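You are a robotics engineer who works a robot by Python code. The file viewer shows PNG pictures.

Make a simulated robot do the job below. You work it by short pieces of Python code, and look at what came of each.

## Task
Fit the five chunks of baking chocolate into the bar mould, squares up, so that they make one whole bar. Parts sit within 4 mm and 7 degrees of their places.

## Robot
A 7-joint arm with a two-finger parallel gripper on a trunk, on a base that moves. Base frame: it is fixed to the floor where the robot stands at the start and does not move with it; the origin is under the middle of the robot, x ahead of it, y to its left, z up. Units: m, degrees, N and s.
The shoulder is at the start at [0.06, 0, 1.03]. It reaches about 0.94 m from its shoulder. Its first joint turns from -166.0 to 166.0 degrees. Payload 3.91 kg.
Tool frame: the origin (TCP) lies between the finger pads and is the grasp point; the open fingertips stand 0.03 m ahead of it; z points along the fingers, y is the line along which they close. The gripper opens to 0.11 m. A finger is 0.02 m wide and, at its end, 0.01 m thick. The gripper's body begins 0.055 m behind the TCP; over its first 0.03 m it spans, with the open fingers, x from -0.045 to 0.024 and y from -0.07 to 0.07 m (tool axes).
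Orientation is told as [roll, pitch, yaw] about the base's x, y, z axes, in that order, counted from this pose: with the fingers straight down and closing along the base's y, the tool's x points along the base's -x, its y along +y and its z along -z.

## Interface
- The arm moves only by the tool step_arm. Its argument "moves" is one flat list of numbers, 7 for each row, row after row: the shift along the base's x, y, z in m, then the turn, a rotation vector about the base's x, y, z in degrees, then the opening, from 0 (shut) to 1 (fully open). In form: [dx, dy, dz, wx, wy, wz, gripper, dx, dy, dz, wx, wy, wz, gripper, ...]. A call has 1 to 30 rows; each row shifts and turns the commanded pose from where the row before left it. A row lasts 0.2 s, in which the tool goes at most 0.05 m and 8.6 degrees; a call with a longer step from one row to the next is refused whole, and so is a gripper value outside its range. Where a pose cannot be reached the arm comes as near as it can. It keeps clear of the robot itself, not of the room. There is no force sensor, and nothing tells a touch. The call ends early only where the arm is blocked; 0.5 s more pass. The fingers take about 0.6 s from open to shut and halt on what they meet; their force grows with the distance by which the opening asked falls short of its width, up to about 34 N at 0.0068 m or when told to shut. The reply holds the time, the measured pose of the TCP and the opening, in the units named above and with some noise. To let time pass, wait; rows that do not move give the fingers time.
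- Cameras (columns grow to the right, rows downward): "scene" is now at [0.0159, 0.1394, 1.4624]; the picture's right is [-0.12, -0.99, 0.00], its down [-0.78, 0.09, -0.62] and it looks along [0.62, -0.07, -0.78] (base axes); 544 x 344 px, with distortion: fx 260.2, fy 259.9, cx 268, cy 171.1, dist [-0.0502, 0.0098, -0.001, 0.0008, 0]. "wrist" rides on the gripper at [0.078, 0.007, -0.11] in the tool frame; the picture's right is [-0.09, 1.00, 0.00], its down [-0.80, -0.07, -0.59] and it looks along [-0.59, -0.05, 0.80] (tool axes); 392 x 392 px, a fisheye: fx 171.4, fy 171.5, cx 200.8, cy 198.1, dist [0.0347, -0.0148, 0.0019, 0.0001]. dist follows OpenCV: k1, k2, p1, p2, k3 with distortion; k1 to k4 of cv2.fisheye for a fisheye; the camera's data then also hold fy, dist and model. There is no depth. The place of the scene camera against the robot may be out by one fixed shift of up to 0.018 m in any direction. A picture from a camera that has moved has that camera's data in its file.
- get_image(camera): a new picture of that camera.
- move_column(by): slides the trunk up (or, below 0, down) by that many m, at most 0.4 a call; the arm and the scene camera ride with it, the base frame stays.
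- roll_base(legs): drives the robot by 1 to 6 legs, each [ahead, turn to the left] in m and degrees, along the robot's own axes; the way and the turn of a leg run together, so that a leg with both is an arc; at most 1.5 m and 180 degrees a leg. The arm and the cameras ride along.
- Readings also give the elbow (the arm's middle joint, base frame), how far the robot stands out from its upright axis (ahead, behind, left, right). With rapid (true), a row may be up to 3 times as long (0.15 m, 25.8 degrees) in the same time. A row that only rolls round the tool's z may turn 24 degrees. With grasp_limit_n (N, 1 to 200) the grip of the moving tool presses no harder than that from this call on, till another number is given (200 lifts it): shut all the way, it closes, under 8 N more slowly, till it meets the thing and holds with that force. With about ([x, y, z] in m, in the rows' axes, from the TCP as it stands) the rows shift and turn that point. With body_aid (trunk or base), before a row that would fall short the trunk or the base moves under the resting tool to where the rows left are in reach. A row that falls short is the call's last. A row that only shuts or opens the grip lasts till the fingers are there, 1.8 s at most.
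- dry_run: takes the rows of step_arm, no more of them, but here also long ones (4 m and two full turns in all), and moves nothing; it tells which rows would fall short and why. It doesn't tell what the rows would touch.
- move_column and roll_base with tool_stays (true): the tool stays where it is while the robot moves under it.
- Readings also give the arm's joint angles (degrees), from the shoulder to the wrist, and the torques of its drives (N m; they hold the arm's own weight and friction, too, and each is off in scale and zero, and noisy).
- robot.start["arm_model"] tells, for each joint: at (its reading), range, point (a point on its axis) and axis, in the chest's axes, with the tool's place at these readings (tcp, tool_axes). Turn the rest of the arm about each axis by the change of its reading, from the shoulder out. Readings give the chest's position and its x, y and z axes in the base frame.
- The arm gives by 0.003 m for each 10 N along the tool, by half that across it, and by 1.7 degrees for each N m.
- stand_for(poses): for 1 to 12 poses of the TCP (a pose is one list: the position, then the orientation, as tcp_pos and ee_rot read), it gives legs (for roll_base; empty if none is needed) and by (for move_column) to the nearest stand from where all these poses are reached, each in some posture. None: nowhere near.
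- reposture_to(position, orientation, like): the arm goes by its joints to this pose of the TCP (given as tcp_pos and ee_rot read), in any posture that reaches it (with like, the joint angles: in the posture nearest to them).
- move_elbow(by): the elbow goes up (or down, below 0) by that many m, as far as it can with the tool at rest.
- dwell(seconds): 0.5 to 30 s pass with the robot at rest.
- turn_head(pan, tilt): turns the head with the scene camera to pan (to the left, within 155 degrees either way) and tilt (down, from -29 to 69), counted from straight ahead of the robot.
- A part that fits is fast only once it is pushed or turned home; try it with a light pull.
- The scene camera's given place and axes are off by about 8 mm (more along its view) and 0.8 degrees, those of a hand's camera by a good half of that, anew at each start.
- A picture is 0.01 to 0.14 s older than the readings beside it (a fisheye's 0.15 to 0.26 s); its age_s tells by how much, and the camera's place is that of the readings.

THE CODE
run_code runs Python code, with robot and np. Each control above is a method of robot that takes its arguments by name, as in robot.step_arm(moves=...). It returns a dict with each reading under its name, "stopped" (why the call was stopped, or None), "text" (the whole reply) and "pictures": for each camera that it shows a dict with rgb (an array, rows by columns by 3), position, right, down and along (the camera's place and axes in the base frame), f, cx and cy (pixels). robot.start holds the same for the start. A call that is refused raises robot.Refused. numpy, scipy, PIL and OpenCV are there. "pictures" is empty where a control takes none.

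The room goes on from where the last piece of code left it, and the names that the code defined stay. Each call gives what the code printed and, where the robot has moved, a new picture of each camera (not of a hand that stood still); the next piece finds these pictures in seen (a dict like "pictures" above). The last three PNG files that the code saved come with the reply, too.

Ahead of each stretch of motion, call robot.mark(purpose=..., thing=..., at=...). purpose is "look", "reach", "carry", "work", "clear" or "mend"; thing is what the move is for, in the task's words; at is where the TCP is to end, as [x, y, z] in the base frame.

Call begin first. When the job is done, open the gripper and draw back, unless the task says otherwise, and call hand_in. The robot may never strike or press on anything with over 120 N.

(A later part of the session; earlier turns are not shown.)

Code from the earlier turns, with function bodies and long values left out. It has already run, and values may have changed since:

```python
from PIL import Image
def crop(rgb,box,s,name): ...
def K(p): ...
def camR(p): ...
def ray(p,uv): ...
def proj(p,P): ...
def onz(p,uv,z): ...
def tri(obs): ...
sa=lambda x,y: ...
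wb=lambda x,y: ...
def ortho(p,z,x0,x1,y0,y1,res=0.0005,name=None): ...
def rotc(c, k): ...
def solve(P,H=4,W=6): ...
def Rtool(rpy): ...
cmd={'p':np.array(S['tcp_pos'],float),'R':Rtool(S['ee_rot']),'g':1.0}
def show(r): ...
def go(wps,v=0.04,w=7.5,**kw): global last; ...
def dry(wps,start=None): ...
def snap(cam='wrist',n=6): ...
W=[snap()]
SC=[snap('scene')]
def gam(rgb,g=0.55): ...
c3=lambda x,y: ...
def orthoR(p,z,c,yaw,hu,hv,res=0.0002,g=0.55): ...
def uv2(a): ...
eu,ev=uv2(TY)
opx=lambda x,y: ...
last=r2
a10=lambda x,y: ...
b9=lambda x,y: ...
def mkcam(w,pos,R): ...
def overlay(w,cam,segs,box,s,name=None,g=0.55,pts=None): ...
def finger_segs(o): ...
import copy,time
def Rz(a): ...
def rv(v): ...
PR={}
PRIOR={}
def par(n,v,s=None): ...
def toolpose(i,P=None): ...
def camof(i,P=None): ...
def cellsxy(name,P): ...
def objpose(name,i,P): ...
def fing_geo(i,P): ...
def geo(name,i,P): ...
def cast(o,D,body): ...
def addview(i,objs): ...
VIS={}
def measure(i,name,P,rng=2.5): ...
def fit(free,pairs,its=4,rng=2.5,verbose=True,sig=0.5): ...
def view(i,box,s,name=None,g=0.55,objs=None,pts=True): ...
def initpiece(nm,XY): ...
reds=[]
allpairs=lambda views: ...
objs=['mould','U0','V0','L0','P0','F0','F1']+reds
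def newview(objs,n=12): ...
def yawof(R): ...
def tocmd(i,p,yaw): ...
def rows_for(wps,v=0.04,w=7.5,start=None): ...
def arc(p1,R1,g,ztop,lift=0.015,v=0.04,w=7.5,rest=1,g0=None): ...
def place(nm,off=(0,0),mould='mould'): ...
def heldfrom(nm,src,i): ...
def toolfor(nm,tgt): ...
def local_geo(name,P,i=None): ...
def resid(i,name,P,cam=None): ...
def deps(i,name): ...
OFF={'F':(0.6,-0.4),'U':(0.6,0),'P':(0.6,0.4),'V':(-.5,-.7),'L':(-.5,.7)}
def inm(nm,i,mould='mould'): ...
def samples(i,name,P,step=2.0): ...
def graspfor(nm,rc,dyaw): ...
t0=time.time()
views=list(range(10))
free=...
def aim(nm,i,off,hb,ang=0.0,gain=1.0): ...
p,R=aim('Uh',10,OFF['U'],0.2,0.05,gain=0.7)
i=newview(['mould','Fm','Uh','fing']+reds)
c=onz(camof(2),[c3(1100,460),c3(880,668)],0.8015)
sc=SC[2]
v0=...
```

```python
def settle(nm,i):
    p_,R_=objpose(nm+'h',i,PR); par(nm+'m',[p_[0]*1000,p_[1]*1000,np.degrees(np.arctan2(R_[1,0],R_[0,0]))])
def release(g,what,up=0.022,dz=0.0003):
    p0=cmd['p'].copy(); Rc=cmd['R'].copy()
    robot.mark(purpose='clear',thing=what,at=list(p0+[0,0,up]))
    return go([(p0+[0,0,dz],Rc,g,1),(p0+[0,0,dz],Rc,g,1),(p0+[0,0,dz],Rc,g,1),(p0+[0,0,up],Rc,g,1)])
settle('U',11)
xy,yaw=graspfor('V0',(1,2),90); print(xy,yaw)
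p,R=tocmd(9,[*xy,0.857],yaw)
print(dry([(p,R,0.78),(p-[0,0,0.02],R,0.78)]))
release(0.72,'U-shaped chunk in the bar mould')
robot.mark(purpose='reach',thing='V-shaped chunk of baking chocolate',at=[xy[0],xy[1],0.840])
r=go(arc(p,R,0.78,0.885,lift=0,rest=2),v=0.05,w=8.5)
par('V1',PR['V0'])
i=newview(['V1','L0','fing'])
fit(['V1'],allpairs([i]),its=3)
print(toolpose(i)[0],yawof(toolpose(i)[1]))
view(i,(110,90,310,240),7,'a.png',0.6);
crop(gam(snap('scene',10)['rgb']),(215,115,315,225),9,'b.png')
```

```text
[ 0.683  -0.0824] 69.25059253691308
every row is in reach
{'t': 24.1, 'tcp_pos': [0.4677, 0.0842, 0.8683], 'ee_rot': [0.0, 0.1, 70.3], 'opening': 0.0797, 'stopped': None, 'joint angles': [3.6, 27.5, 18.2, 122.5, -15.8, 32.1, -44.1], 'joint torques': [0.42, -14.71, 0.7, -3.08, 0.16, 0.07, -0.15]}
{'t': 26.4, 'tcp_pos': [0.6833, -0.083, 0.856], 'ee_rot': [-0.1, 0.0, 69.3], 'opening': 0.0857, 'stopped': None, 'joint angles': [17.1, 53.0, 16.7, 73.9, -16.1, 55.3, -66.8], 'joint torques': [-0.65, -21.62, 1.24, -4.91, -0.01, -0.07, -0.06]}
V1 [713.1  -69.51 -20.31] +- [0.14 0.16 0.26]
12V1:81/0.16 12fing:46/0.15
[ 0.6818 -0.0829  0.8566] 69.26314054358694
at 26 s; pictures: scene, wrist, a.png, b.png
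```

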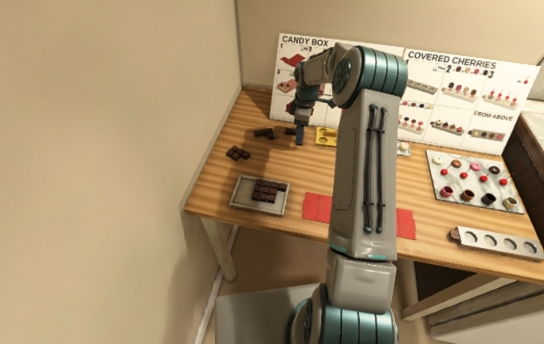

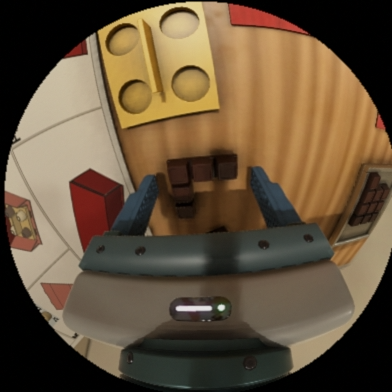

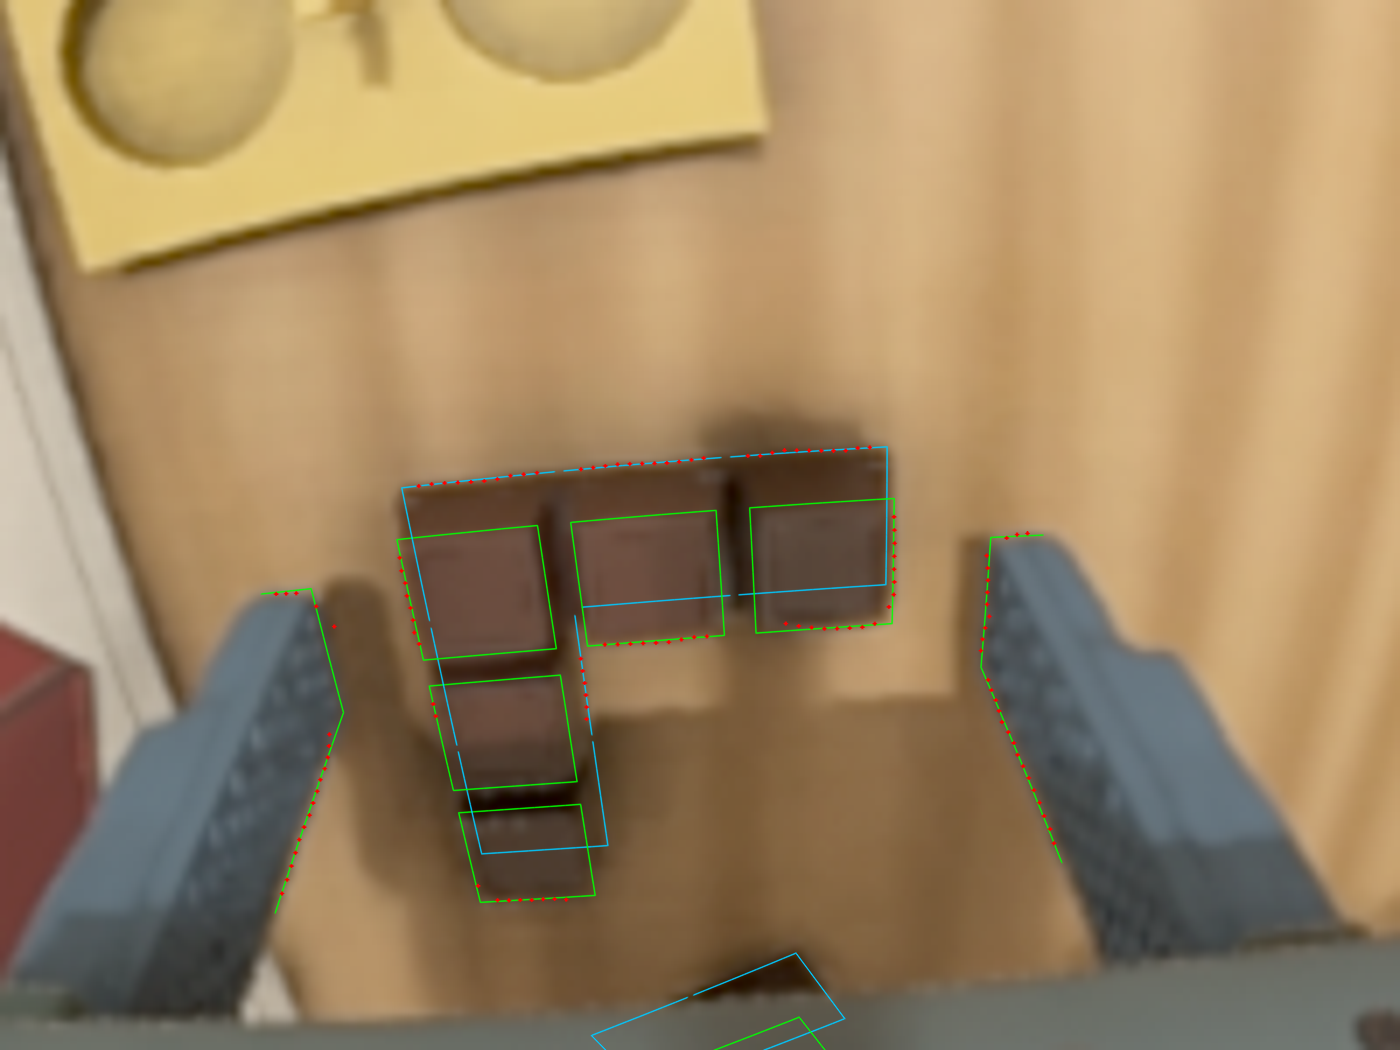

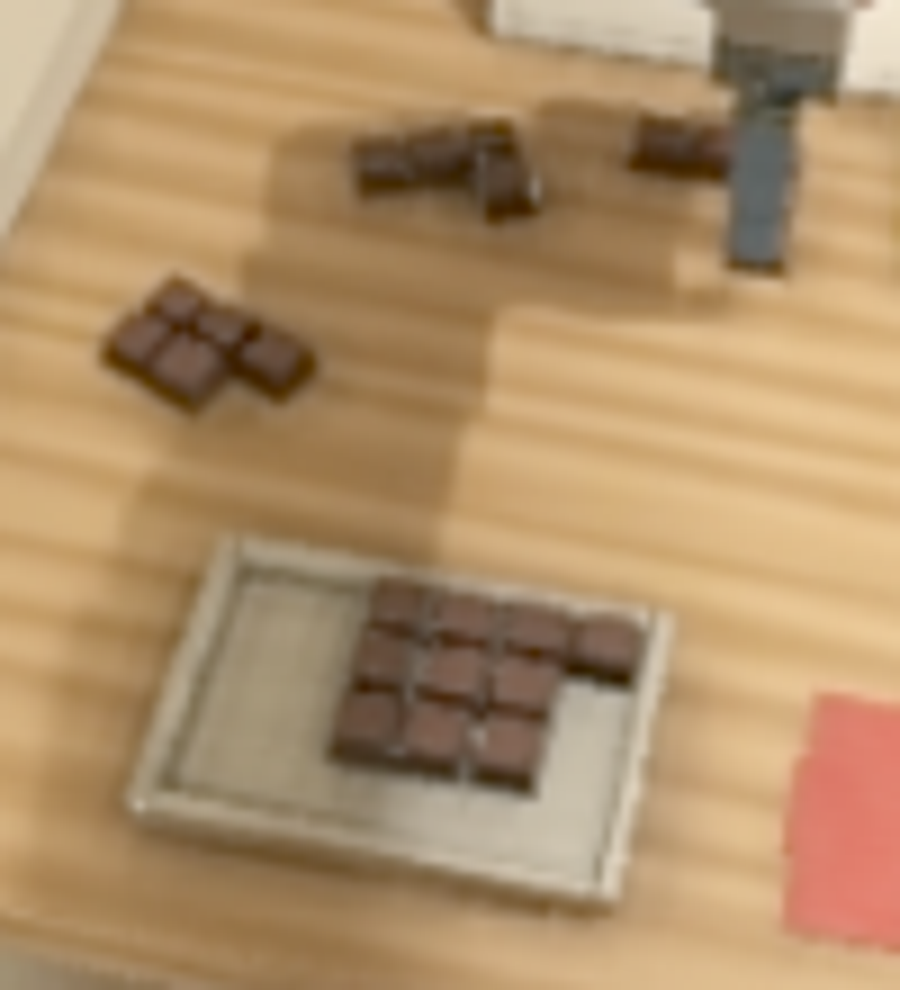

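```python
xy,yaw=graspfor('V1',(1,2),90)
p,R=tocmd(12,[*xy,0.8398],yaw)
r=go([(p+[0,0,0.006],R,cmd['g'],1),(p,R,cmd['g'],1),(p,R,cmd['g'],1)])
r=go([(p,R,0,1),(p,R,0,1)],grasp_limit_n=15)
par('V2',PR['V1'])
i=newview(['V2','fing'])
fit(['V2'],allpairs([i]),its=3)
print(toolpose(i)[0],yawof(toolpose(i)[1]))
heldfrom('Vh','V2',i)
view(i,(130,120,280,235),9,'a.png',0.5)
assert 0.066<r['opening']<0.073
OFF['V']=(-0.3,-0.9)
tg=place('V',OFF['V']); xy,yaw=toolfor('Vh',tg); print(tg,xy,yaw)
p,R=tocmd(5,[*xy,0.8655],yaw)
print(dry([(p,R,0),(p-[0,0,0.02],R,0)]))
robot.mark(purpose='carry',thing='V-shaped chunk into the bar mould',at=[xy[0],xy[1],0.847])
r=go(arc(p,R,0,0.89,lift=0.028,rest=2),v=0.05,w=8.5)
i=newview(['mould','Fm','Um','Vh','fing']+reds)
fit(['v%d'%i,'Vh','Um'],allpairs([i]),its=3)
inm('Vh',i); inm('Um',i); inm('Fm',i); print(toolpose(i)[0]-cmd['p'],yawof(toolpose(i)[1]))
view(i,(120,110,330,240),8,'b.png',0.5);
```

```text
{'t': 27.2, 'tcp_pos': [0.6847, -0.0837, 0.8385], 'ee_rot': [0.0, -0.1, 69.7], 'opening': 0.0857, 'stopped': None, 'joint angles': [17.0, 54.5, 16.4, 73.9, -16.5, 53.8, -67.1], 'joint torques': [0.02, -22.51, 1.33, -4.9, 0.0, 0.05, -0.12]}
{'t': 28.8, 'tcp_pos': [0.6849, -0.0836, 0.8386], 'ee_rot': [0.1, 0.0, 69.8], 'opening': 0.0682, 'stopped': None, 'joint angles': [17.0, 54.6, 16.5, 73.7, -16.5, 53.9, -67.1], 'joint torques': [0.0, -21.92, 1.33, -4.91, 0.1, 0.08, -0.12]}
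V2 [713.65 -70.6  -20.39] +- [0.46 0.21 0.26]
13V2:49/0.12 13fing:21/0.11
[ 0.6826 -0.0838  0.8381] 69.7071114044075
Vh [ 23.1246 -24.5112 -90.102  -36.6141   0.       0.    ]
[ 422.621   33.904 -109.731] [0.4091 0.0648] -19.628997818147354
every row is in reach
{'t': 32.7, 'tcp_pos': [0.4083, 0.0634, 0.8645], 'ee_rot': [0.1, -0.2, -19.7], 'opening': 0.0, 'stopped': None, 'joint angles': [-13.2, 20.9, -3.2, 134.0, 2.5, 24.8, 27.5], 'joint torques': [-0.58, -11.76, -0.19, -3.08, 0.05, 0.06, -0.13]}
v14 [ 0.27 -0.35  1.05 -0.03 -0.    0.23] +- [0.13 0.16 0.23 0.07 0.08 0.04]
Vh [ 22.54 -24.51 -90.14 -36.65   0.    -0.01] +- [0.9  1.   2.   0.69 0.7  0.5 ]
Um [470.4   94.53  70.03] +- [0.27 0.32 0.9 ]
14mould:214/0.19 14Um:22/0.12 14Vh:1/0.13 14fing:20/0.82 14red0:9/0.20 14red2:21/0.18
Vh off place: du -0.78 dv -2.53 angle 0.13, underside 28.1 above the table
Um off place: du 0.20 dv 0.30 angle -0.24, underside 7.3 above the table
Fm off place: du 0.86 dv -0.80 angle 0.17, underside 7.3 above the table
[-0.0002 -0.0015 -0.0003] -19.459461576804372
at 33 s; pictures: scene, wrist, a.png, b.png
```

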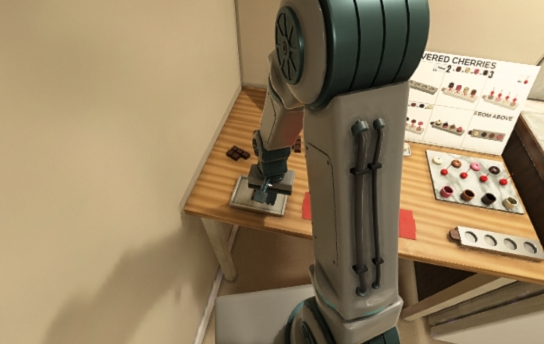

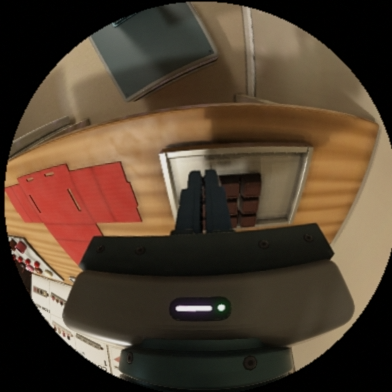

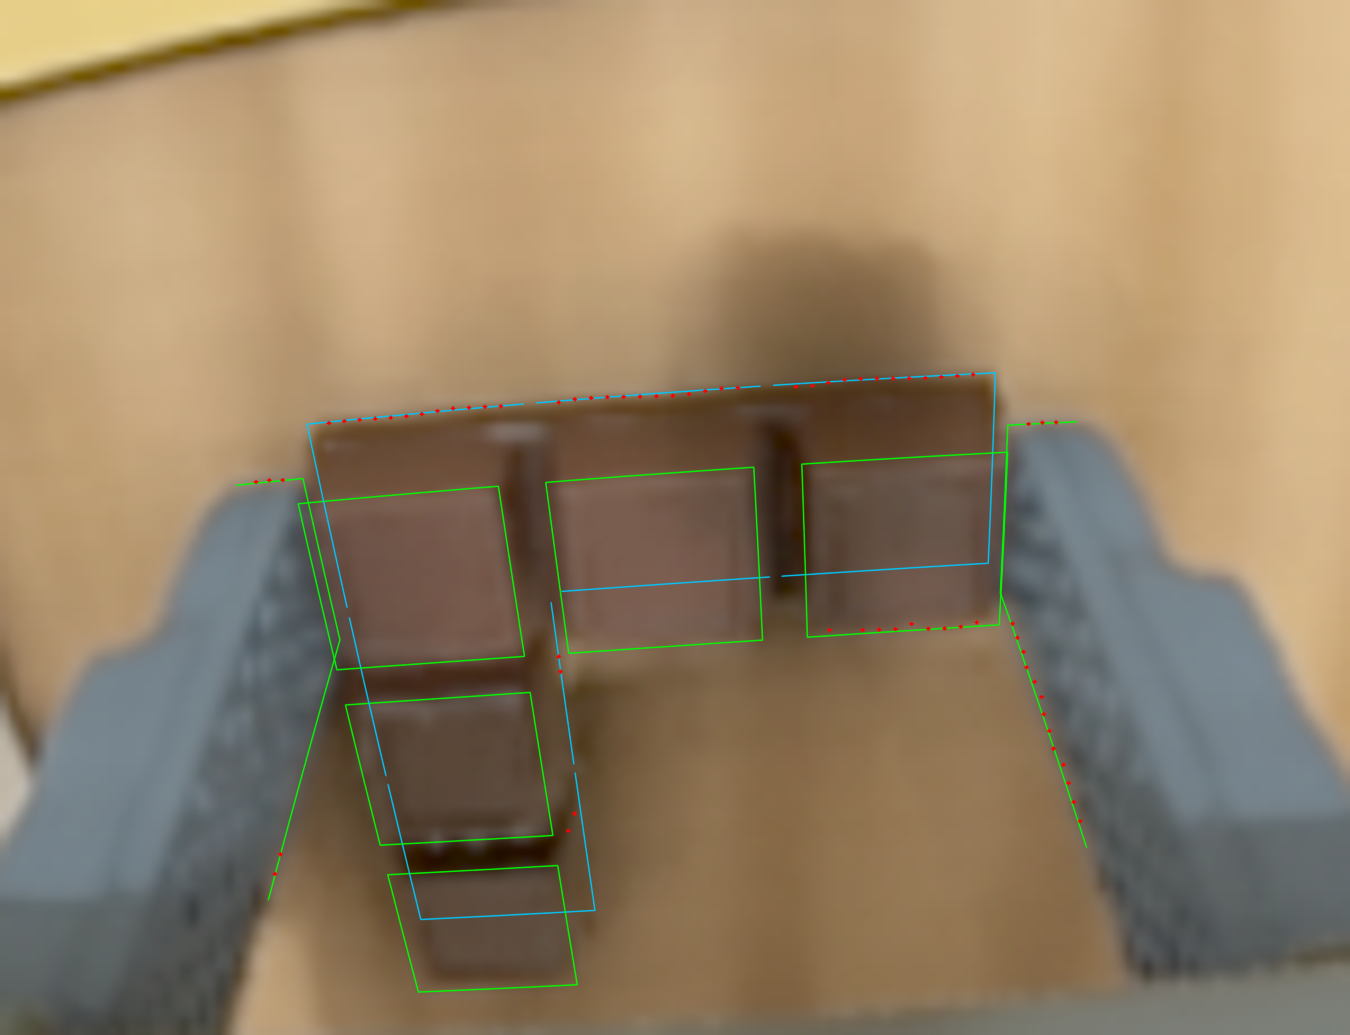

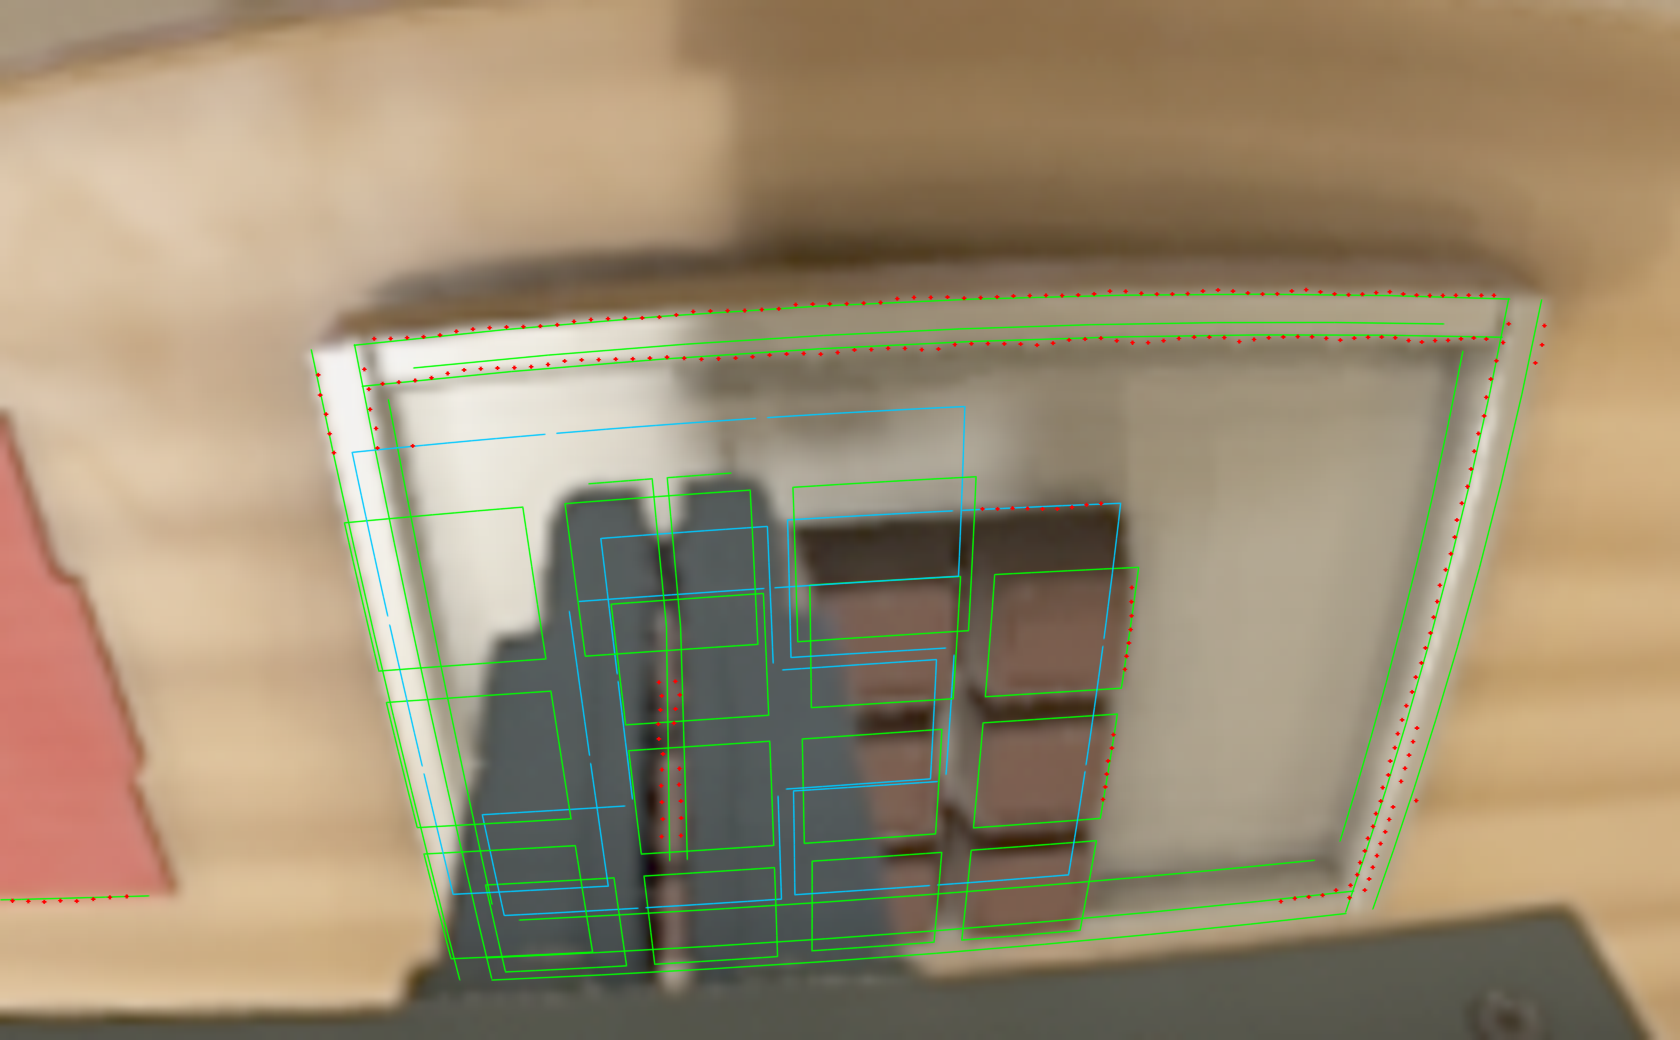

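```python
sc=snap('scene',12); SC.append(sc)
crop(gam(sc['rgb']),(215,105,335,225),9,'a.png')
Image.fromarray(gam(W[14]['rgb'],0.7)).resize((1176,1176),Image.BICUBIC).save('b.png')
print(last['text'])
```

```text
t: 32.7
tcp_pos: [0.4083, 0.0634, 0.8645]
ee_rot: [0.1, -0.2, -19.7]
opening: 0.0
joint angles: [-13.2, 20.9, -3.2, 134.0, 2.5, 24.8, 27.5]
joint torques: [-0.58, -11.76, -0.19, -3.08, 0.05, 0.06, -0.13]
elbow: [0.2252, 0.036, 1.3737]
joints allow a turn about the tool's z of: [210.0, -260.0]
trunk travel left (down, up): [-0.475, 0.135]
robot x, y, heading: [0.0001, -0.0012, -0.1]
stands out: [0.459, 0.251, 0.258, 0.258]
chest position: [0.0004, 0.0001, 1.0303]
chest axes: [[1.0, 0.0, -0.0001], [0.0, 1.0, -0.0001], [0.0001, 0.0001, 1.0]]
head pan, tilt: [-6.6, 51.7]
at 33 s; pictures: a.png, b.png
```

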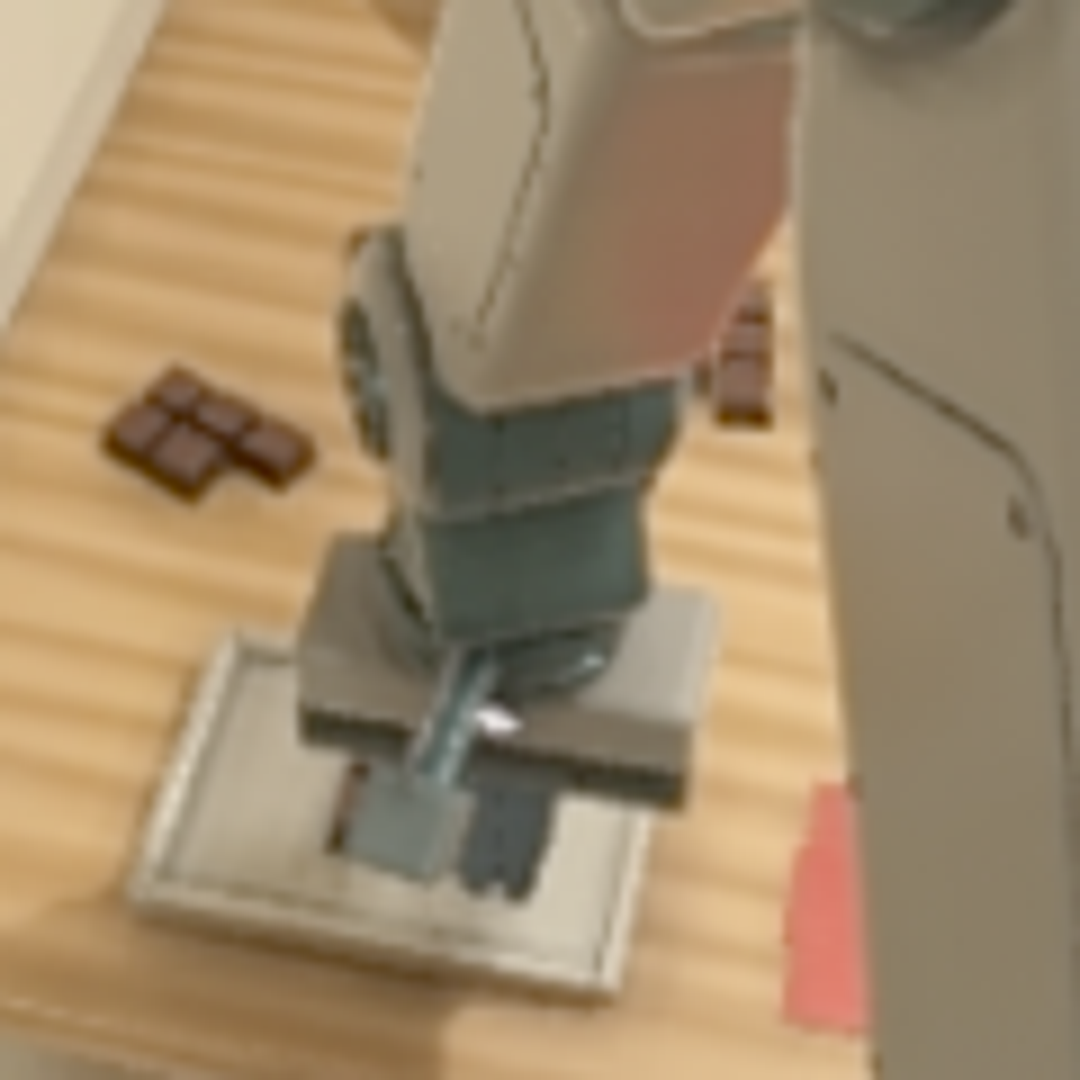

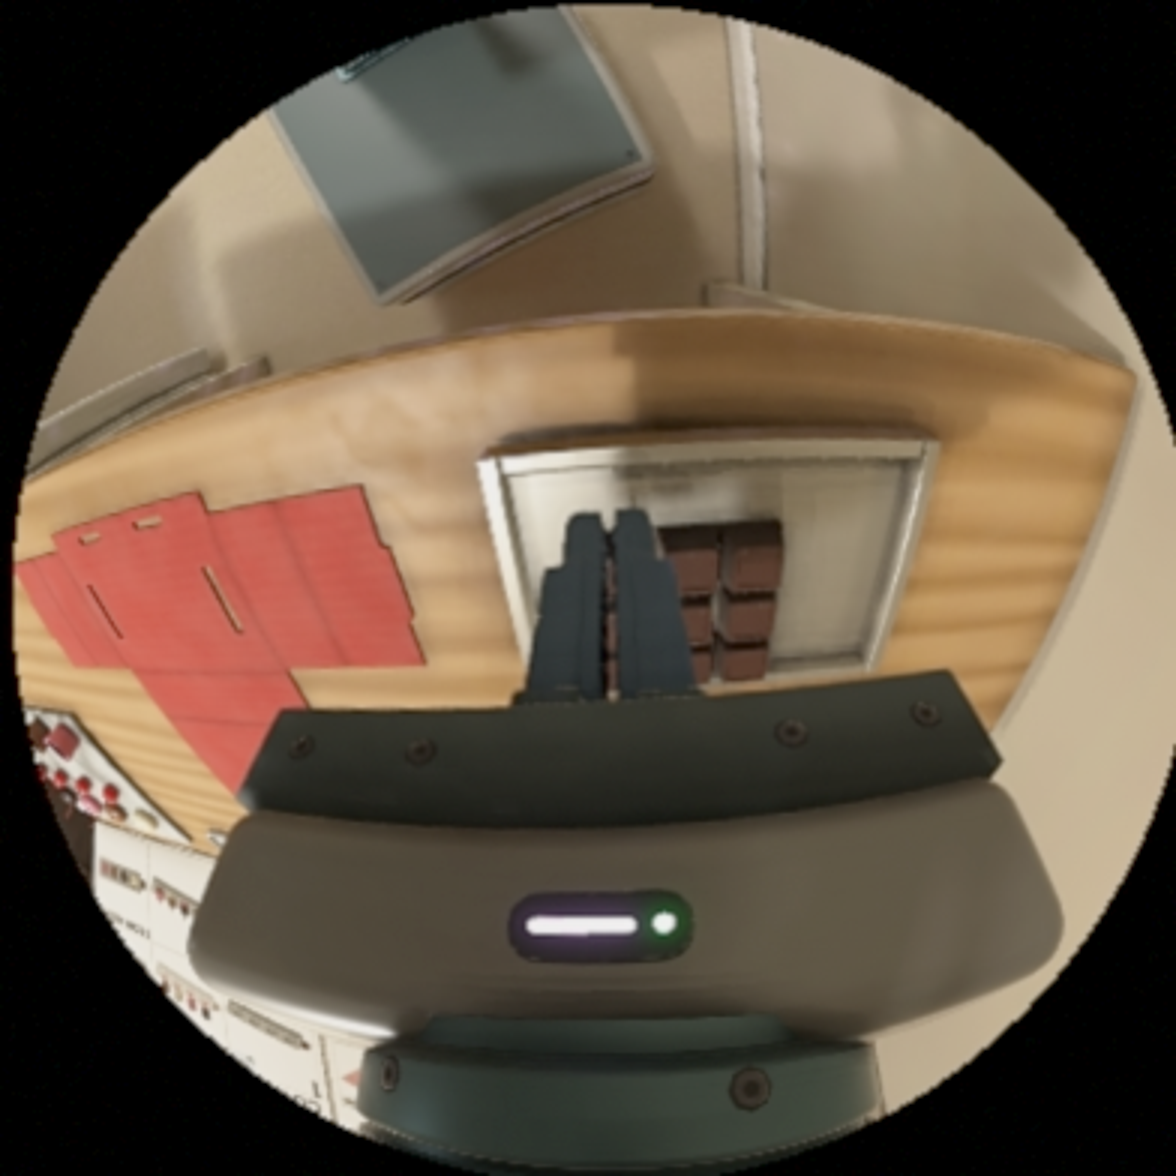

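```python
for n in('Vh','fing'): VIS[14].remove(n)
fit(['v13','V2'],allpairs([13]),its=3); 
# scene camera: local correction from known chunk places
kn=np.array([objpose(n,0,PR)[0]+objpose(n,0,PR)[1]@np.r_[cellsxy(n,PR)[k],0.0144] for n,k in[('V0',4),('V0',3),('L0',0),('U0',3),('P0',2)]])
c10=lambda x,y:np.array([215+(x+.5)/10-.5,115+(y+.5)/10-.5])
ob=onz(SC[1],[c10(840,258),c10(848,208),c10(420,178),c10(520,555),c10(308,395)],0.816); dS=(kn-ob); print(dS)
c9=lambda x,y:np.array([215+(x+.5)/9-.5,105+(y+.5)/9-.5])
est=onz(sc,[c9(750,298),c9(746,342),c9(742,385),c9(697,380)],0.816)+dS[:2].mean(0); print(est)
tgt=[est[1,0]-0.005,est[1,1]+0.012,0.895]
robot.mark(purpose='mend',thing='V-shaped chunk that slipped out',at=tgt)
r=go(arc(tgt,[0,0,-19.7],0.8,0.895,lift=0,rest=2),v=0.05,w=8.5)
i=newview(['mould','L0','fing'])
Image.fromarray(gam(W[i]['rgb'],0.6)).resize((1176,1176),Image.BICUBIC).save('a.png')
Image.fromarray(orthoR(camof(i),0.816,[tgt[0],tgt[1]],-19,0.1,0.12,0.0002)).save('b.png')
```

```text
v13 [ 0.    0.    0.07 -0.    0.    0.  ] +- [0.5  0.5  0.48 0.08 0.08 0.08]
V2 [713.67 -70.57 -20.4 ] +- [0.69 0.58 0.27]
13V2:49/0.11 13fing:21/0.11
[[ 0.0141 -0.0321 -0.0001]
 [ 0.0121 -0.033  -0.0001]
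 [ 0.0199 -0.0309 -0.0001]
 [ 0.0162 -0.029  -0.0001]
 [ 0.0165 -0.0276 -0.0001]]
[[ 0.6732 -0.0743  0.8159]
 [ 0.6496 -0.0683  0.8159]
 [ 0.6274 -0.0625  0.8159]
 [ 0.6319 -0.046   0.8159]]
{'t': 35.1, 'tcp_pos': [0.6456, -0.0574, 0.8931], 'ee_rot': [0.0, 0.1, -19.6], 'opening': 0.0877, 'stopped': None, 'joint angles': [3.1, 43.2, -3.9, 84.3, 3.4, 52.7, 11.6], 'joint torques': [-0.55, -20.87, -0.86, -4.7, 0.04, -0.02, 0.0]}
at 35 s; pictures: scene, wrist, a.png, b.png
```

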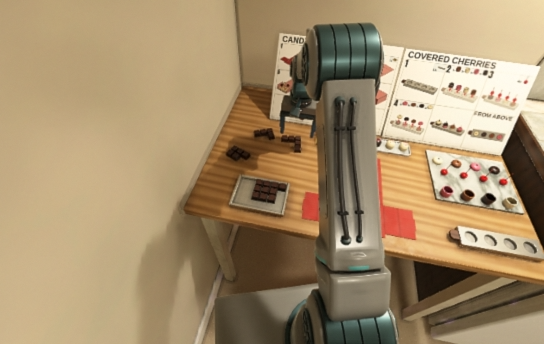

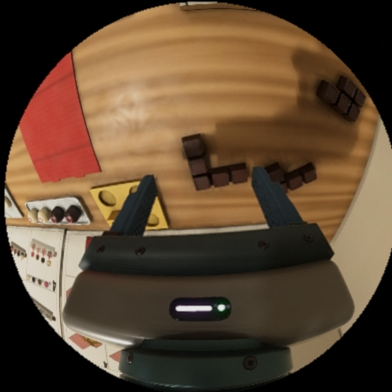

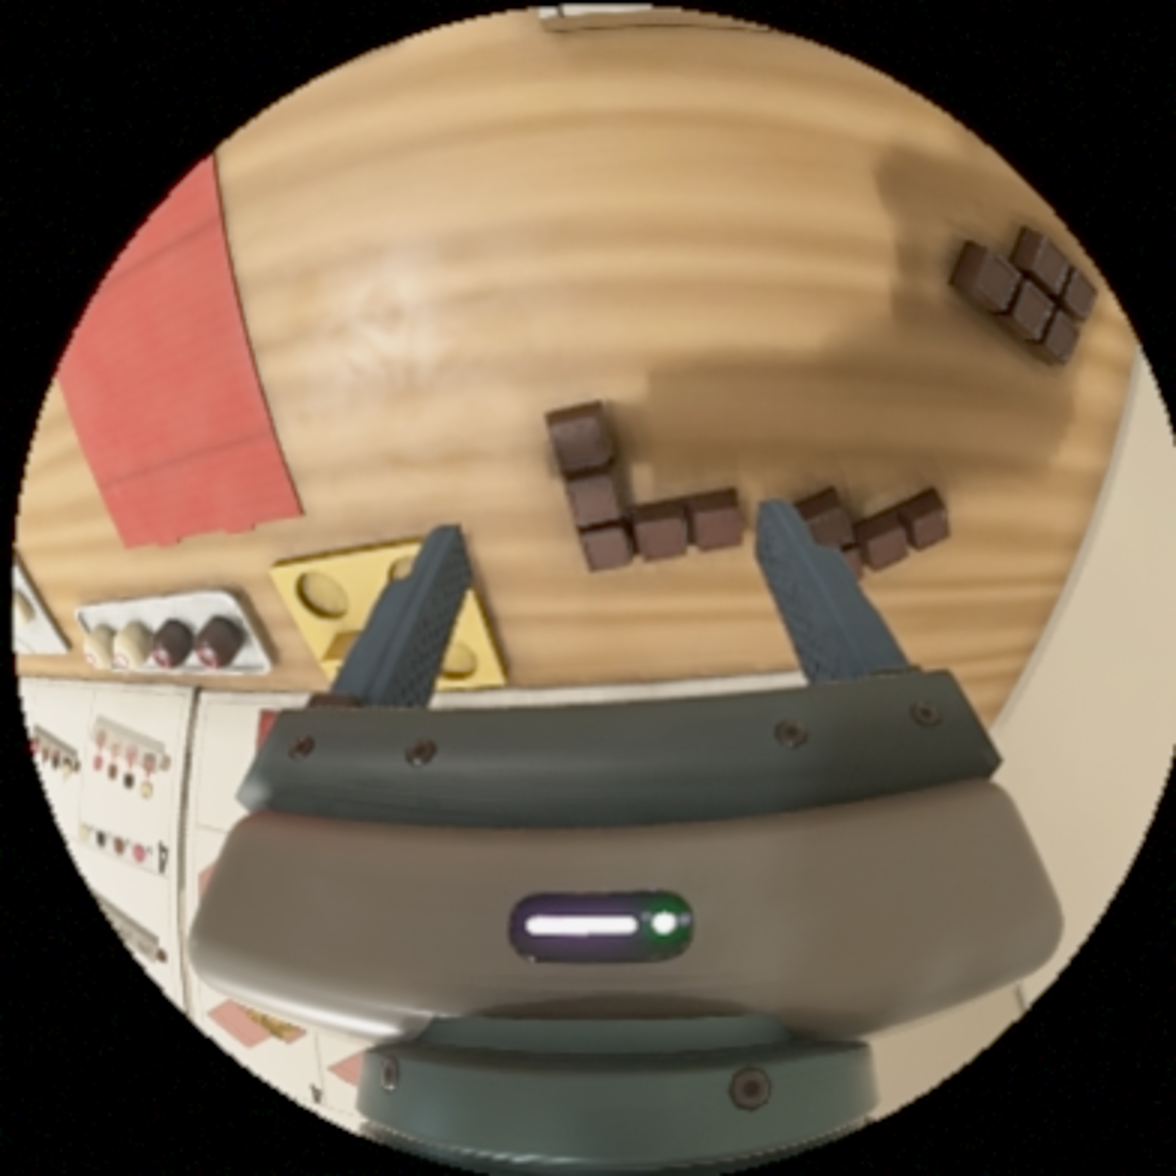

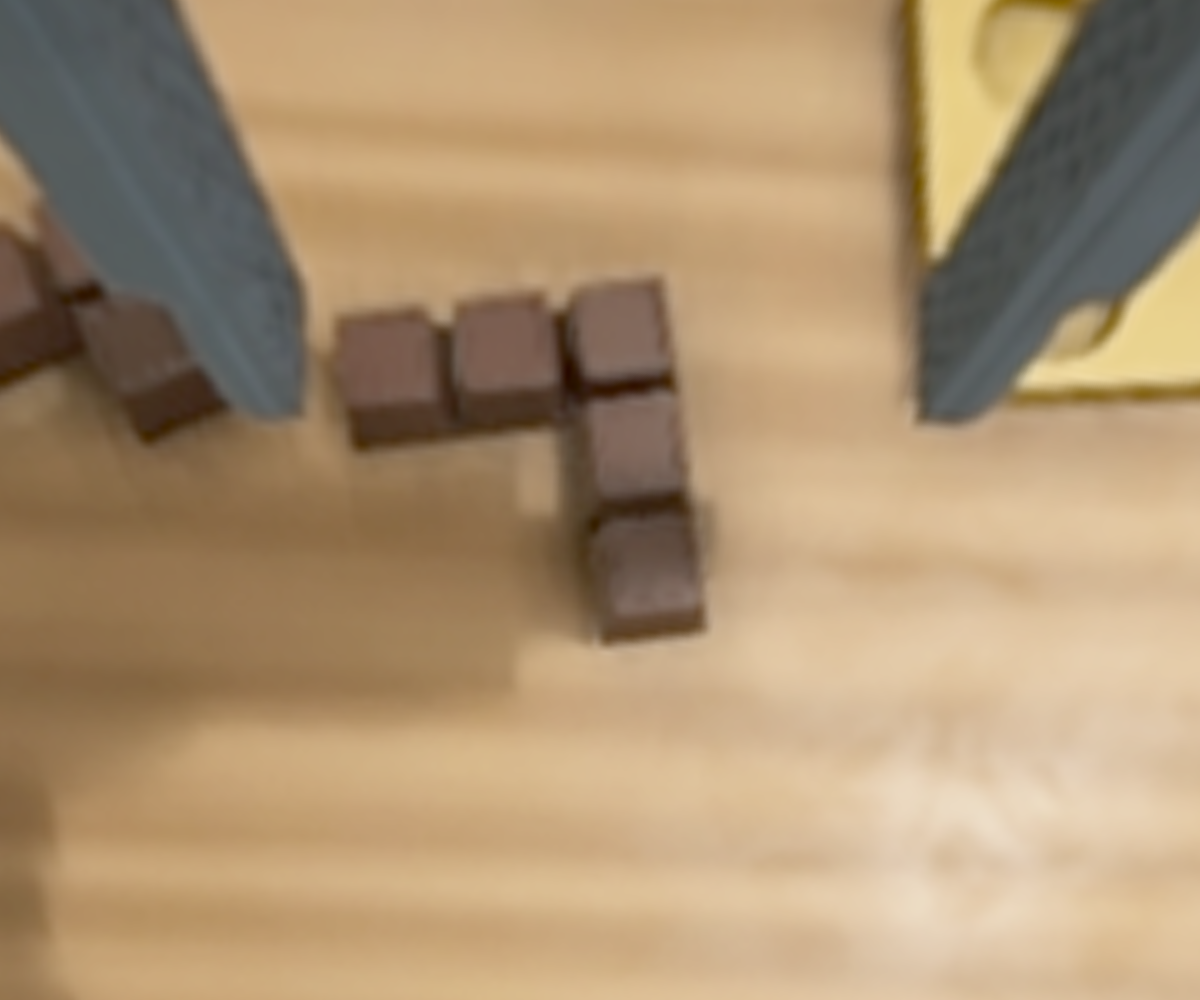

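```python
o2=lambda x,y: np.array(tgt[:2])+(500-y)*0.0002*eu+(600-x)*0.0002*ev
initpiece('V3',[o2(*q) for q in[(385,358),(502,343),(618,328),(633,445),(648,562)]])
par('P1',PR['P0']); par('L1',PR['L0'])
VIS[15]=['V3','L1','P1','fing','red1']
fit(['V3','L1','P1'],allpairs([15]),its=3)
xy,yaw=graspfor('V3',(1,2-0.06),90); print(xy,yaw)
p,R=tocmd(15,[*xy,0.854],yaw)
robot.mark(purpose='mend',thing='V-shaped chunk that slipped out',at=[xy[0],xy[1],0.834])
r=go(arc(p,R,0.8,0.882,lift=0,rest=2),v=0.05,w=8.5)
par('V4',PR['V3'])
i=newview(['V4','L1','fing','red1'])
fit(['V4','v%d'%i],allpairs([i]),its=3)
print(toolpose(i)[0],toolpose(i)[0]-cmd['p'],yawof(toolpose(i)[1]))
view(i,(120,110,300,240),8,'a.png',0.6);
```

```text
V3 [680.972  -47.763  -11.7674] 0.0005236708282808644
V3 [680.67 -48.35 -11.92] +- [0.11 0.19 0.24]
L1 [726.73  47.02   5.55] +- [0.19 0.39 0.56]
P1 [637.16 154.2  -43.33] +- [0.45 0.41 0.94]
15V3:71/0.09 15L1:38/0.08 15P1:38/0.31 15fing:54/0.11 15red1:55/0.37
[ 0.6525 -0.0655] 78.08316563532395
{'t': 38.6, 'tcp_pos': [0.6529, -0.0672, 0.854], 'ee_rot': [0.0, 0.1, 78.1], 'opening': 0.0877, 'stopped': None, 'joint angles': [18.1, 49.1, 18.5, 82.9, -18.0, 51.1, -72.3], 'joint torques': [-0.57, -21.48, 1.15, -4.42, 0.15, -0.09, -0.06]}
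V4 [680.31 -49.22 -12.04] +- [0.5  0.37 0.24]
v16 [ 0.02  0.05 -0.33  0.   -0.   -0.02] +- [0.47 0.26 0.35 0.08 0.08 0.07]
16V4:81/0.13 16fing:42/0.13 16red1:45/0.04
[ 0.652  -0.0675  0.855 ] [ 0.0001 -0.002   0.0001] 78.16697269905404
at 39 s; pictures: scene, wrist, a.png
```

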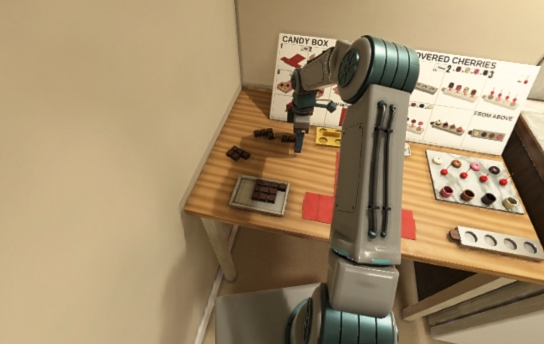

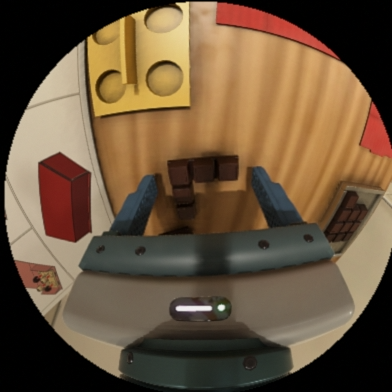

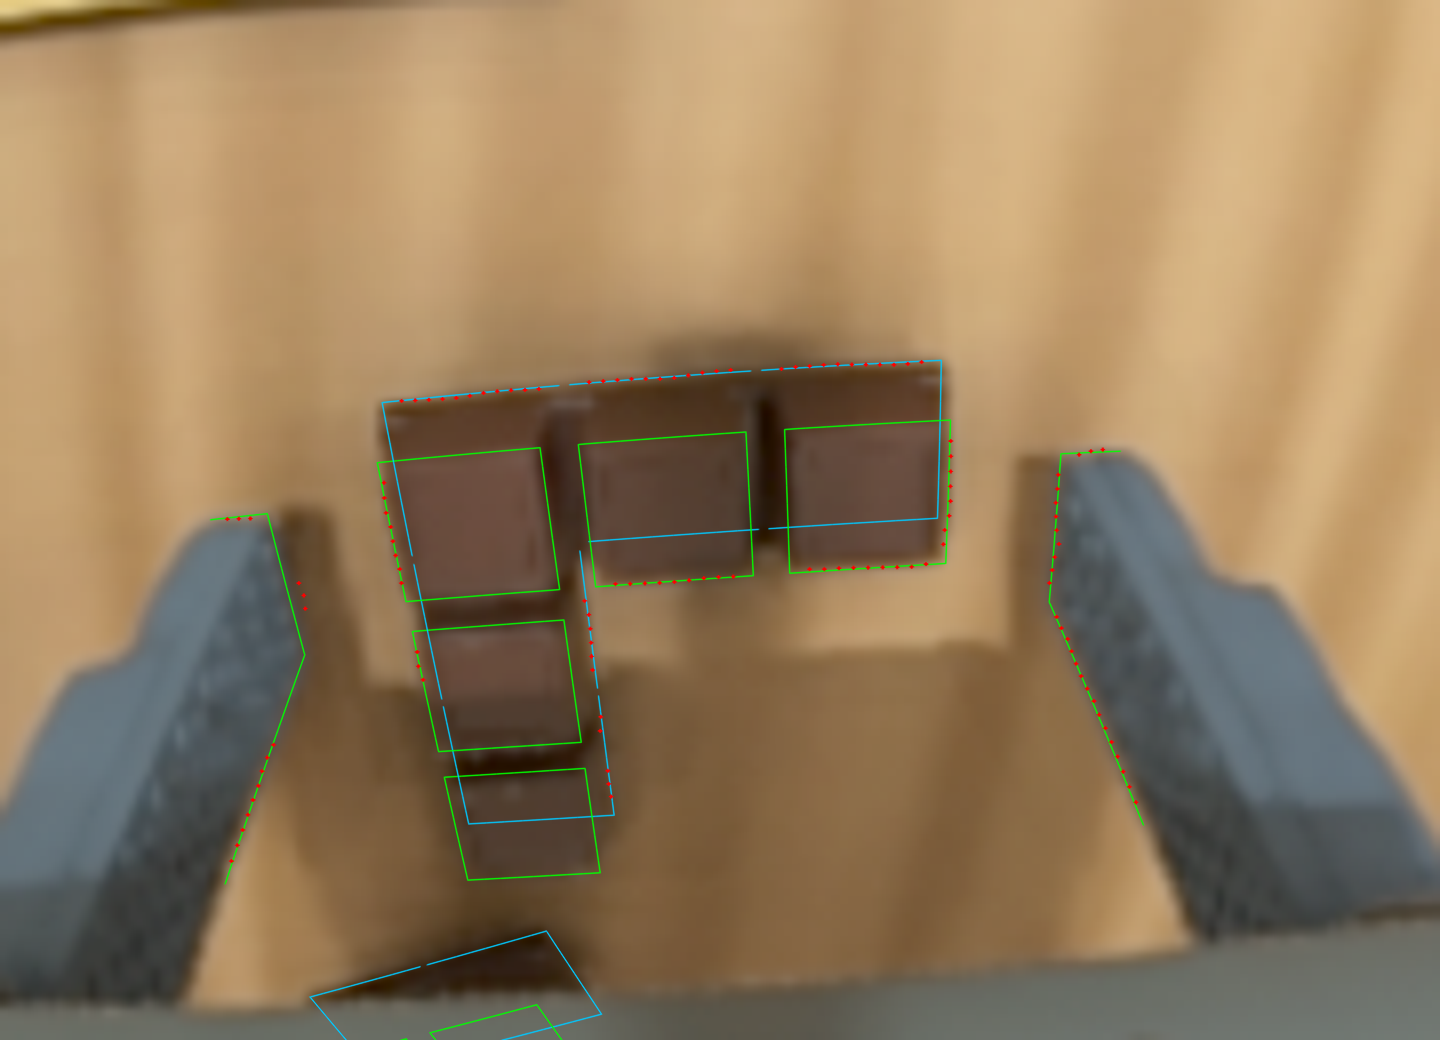

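```python
xy,yaw=graspfor('V4',(1,2-0.06),90)
p,R=tocmd(16,[*xy,0.8347],yaw)
r=go([(p+[0,0,0.007],R,cmd['g'],1),(p,R,cmd['g'],1),(p,R,cmd['g'],1)])
r=go([(p,R,0,1),(p,R,0,1)],grasp_limit_n=22)
par('V5',PR['V4'])
i=newview(['V5','fing','red1'])
fit(['V5','v%d'%i],allpairs([i]),its=3)
print(toolpose(i)[0],yawof(toolpose(i)[1]))
heldfrom('Vh','V5',i)
a=view(i,(130,130,280,235),8,None,0.5)
VIS[i]=['V5','fing','red1']
robot.mark(purpose='carry',thing='V-shaped chunk into the bar mould',at=[0.410,0.064,0.847])
r=go([(p+[0,0,0.004],R,0,1),(p+[0,0,0.012],R,0,1),(p+[0,0,0.012],R,0,1)])
j=newview(['Vh','fing'])
PRIOR['Vh']=(PR['Vh'].copy(),np.array([2,1,2,0.7,1,3]))
fit(['Vh'],allpairs([j]),its=3)
b=view(j,(130,130,280,235),8,None,0.5)
Image.fromarray(np.vstack([a,b])).save('a.png')
```

```text
{'t': 39.5, 'tcp_pos': [0.6529, -0.0652, 0.8346], 'ee_rot': [0.0, 0.1, 78.0], 'opening': 0.0877, 'stopped': None, 'joint angles': [17.6, 51.0, 17.9, 82.9, -18.5, 49.1, -71.7], 'joint torques': [-0.86, -21.01, 1.49, -4.12, 0.01, -0.05, -0.02]}
{'t': 40.7, 'tcp_pos': [0.6523, -0.0651, 0.8333], 'ee_rot': [0.0, 0.0, 77.7], 'opening': 0.0704, 'stopped': None, 'joint angles': [17.5, 50.9, 17.8, 83.1, -18.4, 49.0, -71.3], 'joint torques': [0.08, -21.22, 1.31, -4.22, 0.03, 0.09, -0.09]}
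V5 [679.74 -50.04 -11.81] +- [0.68 0.43 0.24]
v17 [ 0.1   0.28 -0.06  0.01 -0.01 -0.01] +- [0.48 0.28 0.41 0.08 0.08 0.08]
17V5:57/0.11 17fing:23/0.05 17red1:21/0.05
[ 0.6514 -0.0655  0.8333] 77.68360309877502
Vh [ 21.1577 -24.3851 -89.4938 -31.7573   0.       0.    ]
{'t': 41.5, 'tcp_pos': [0.6516, -0.0667, 0.8468], 'ee_rot': [0.0, 0.0, 77.7], 'opening': 0.0704, 'stopped': None, 'joint angles': [17.8, 49.7, 18.2, 83.1, -18.1, 50.2, -71.6], 'joint torques': [0.54, -21.05, 1.42, -5.01, 0.11, 0.08, -0.12]}
Vh [ 21.25 -24.21 -89.6  -31.84  -0.16  -0.31] +- [0.54 0.52 0.49 0.66 0.89 1.92]
18Vh:47/0.14 18fing:25/0.08
at 42 s; pictures: scene, wrist, a.png
```

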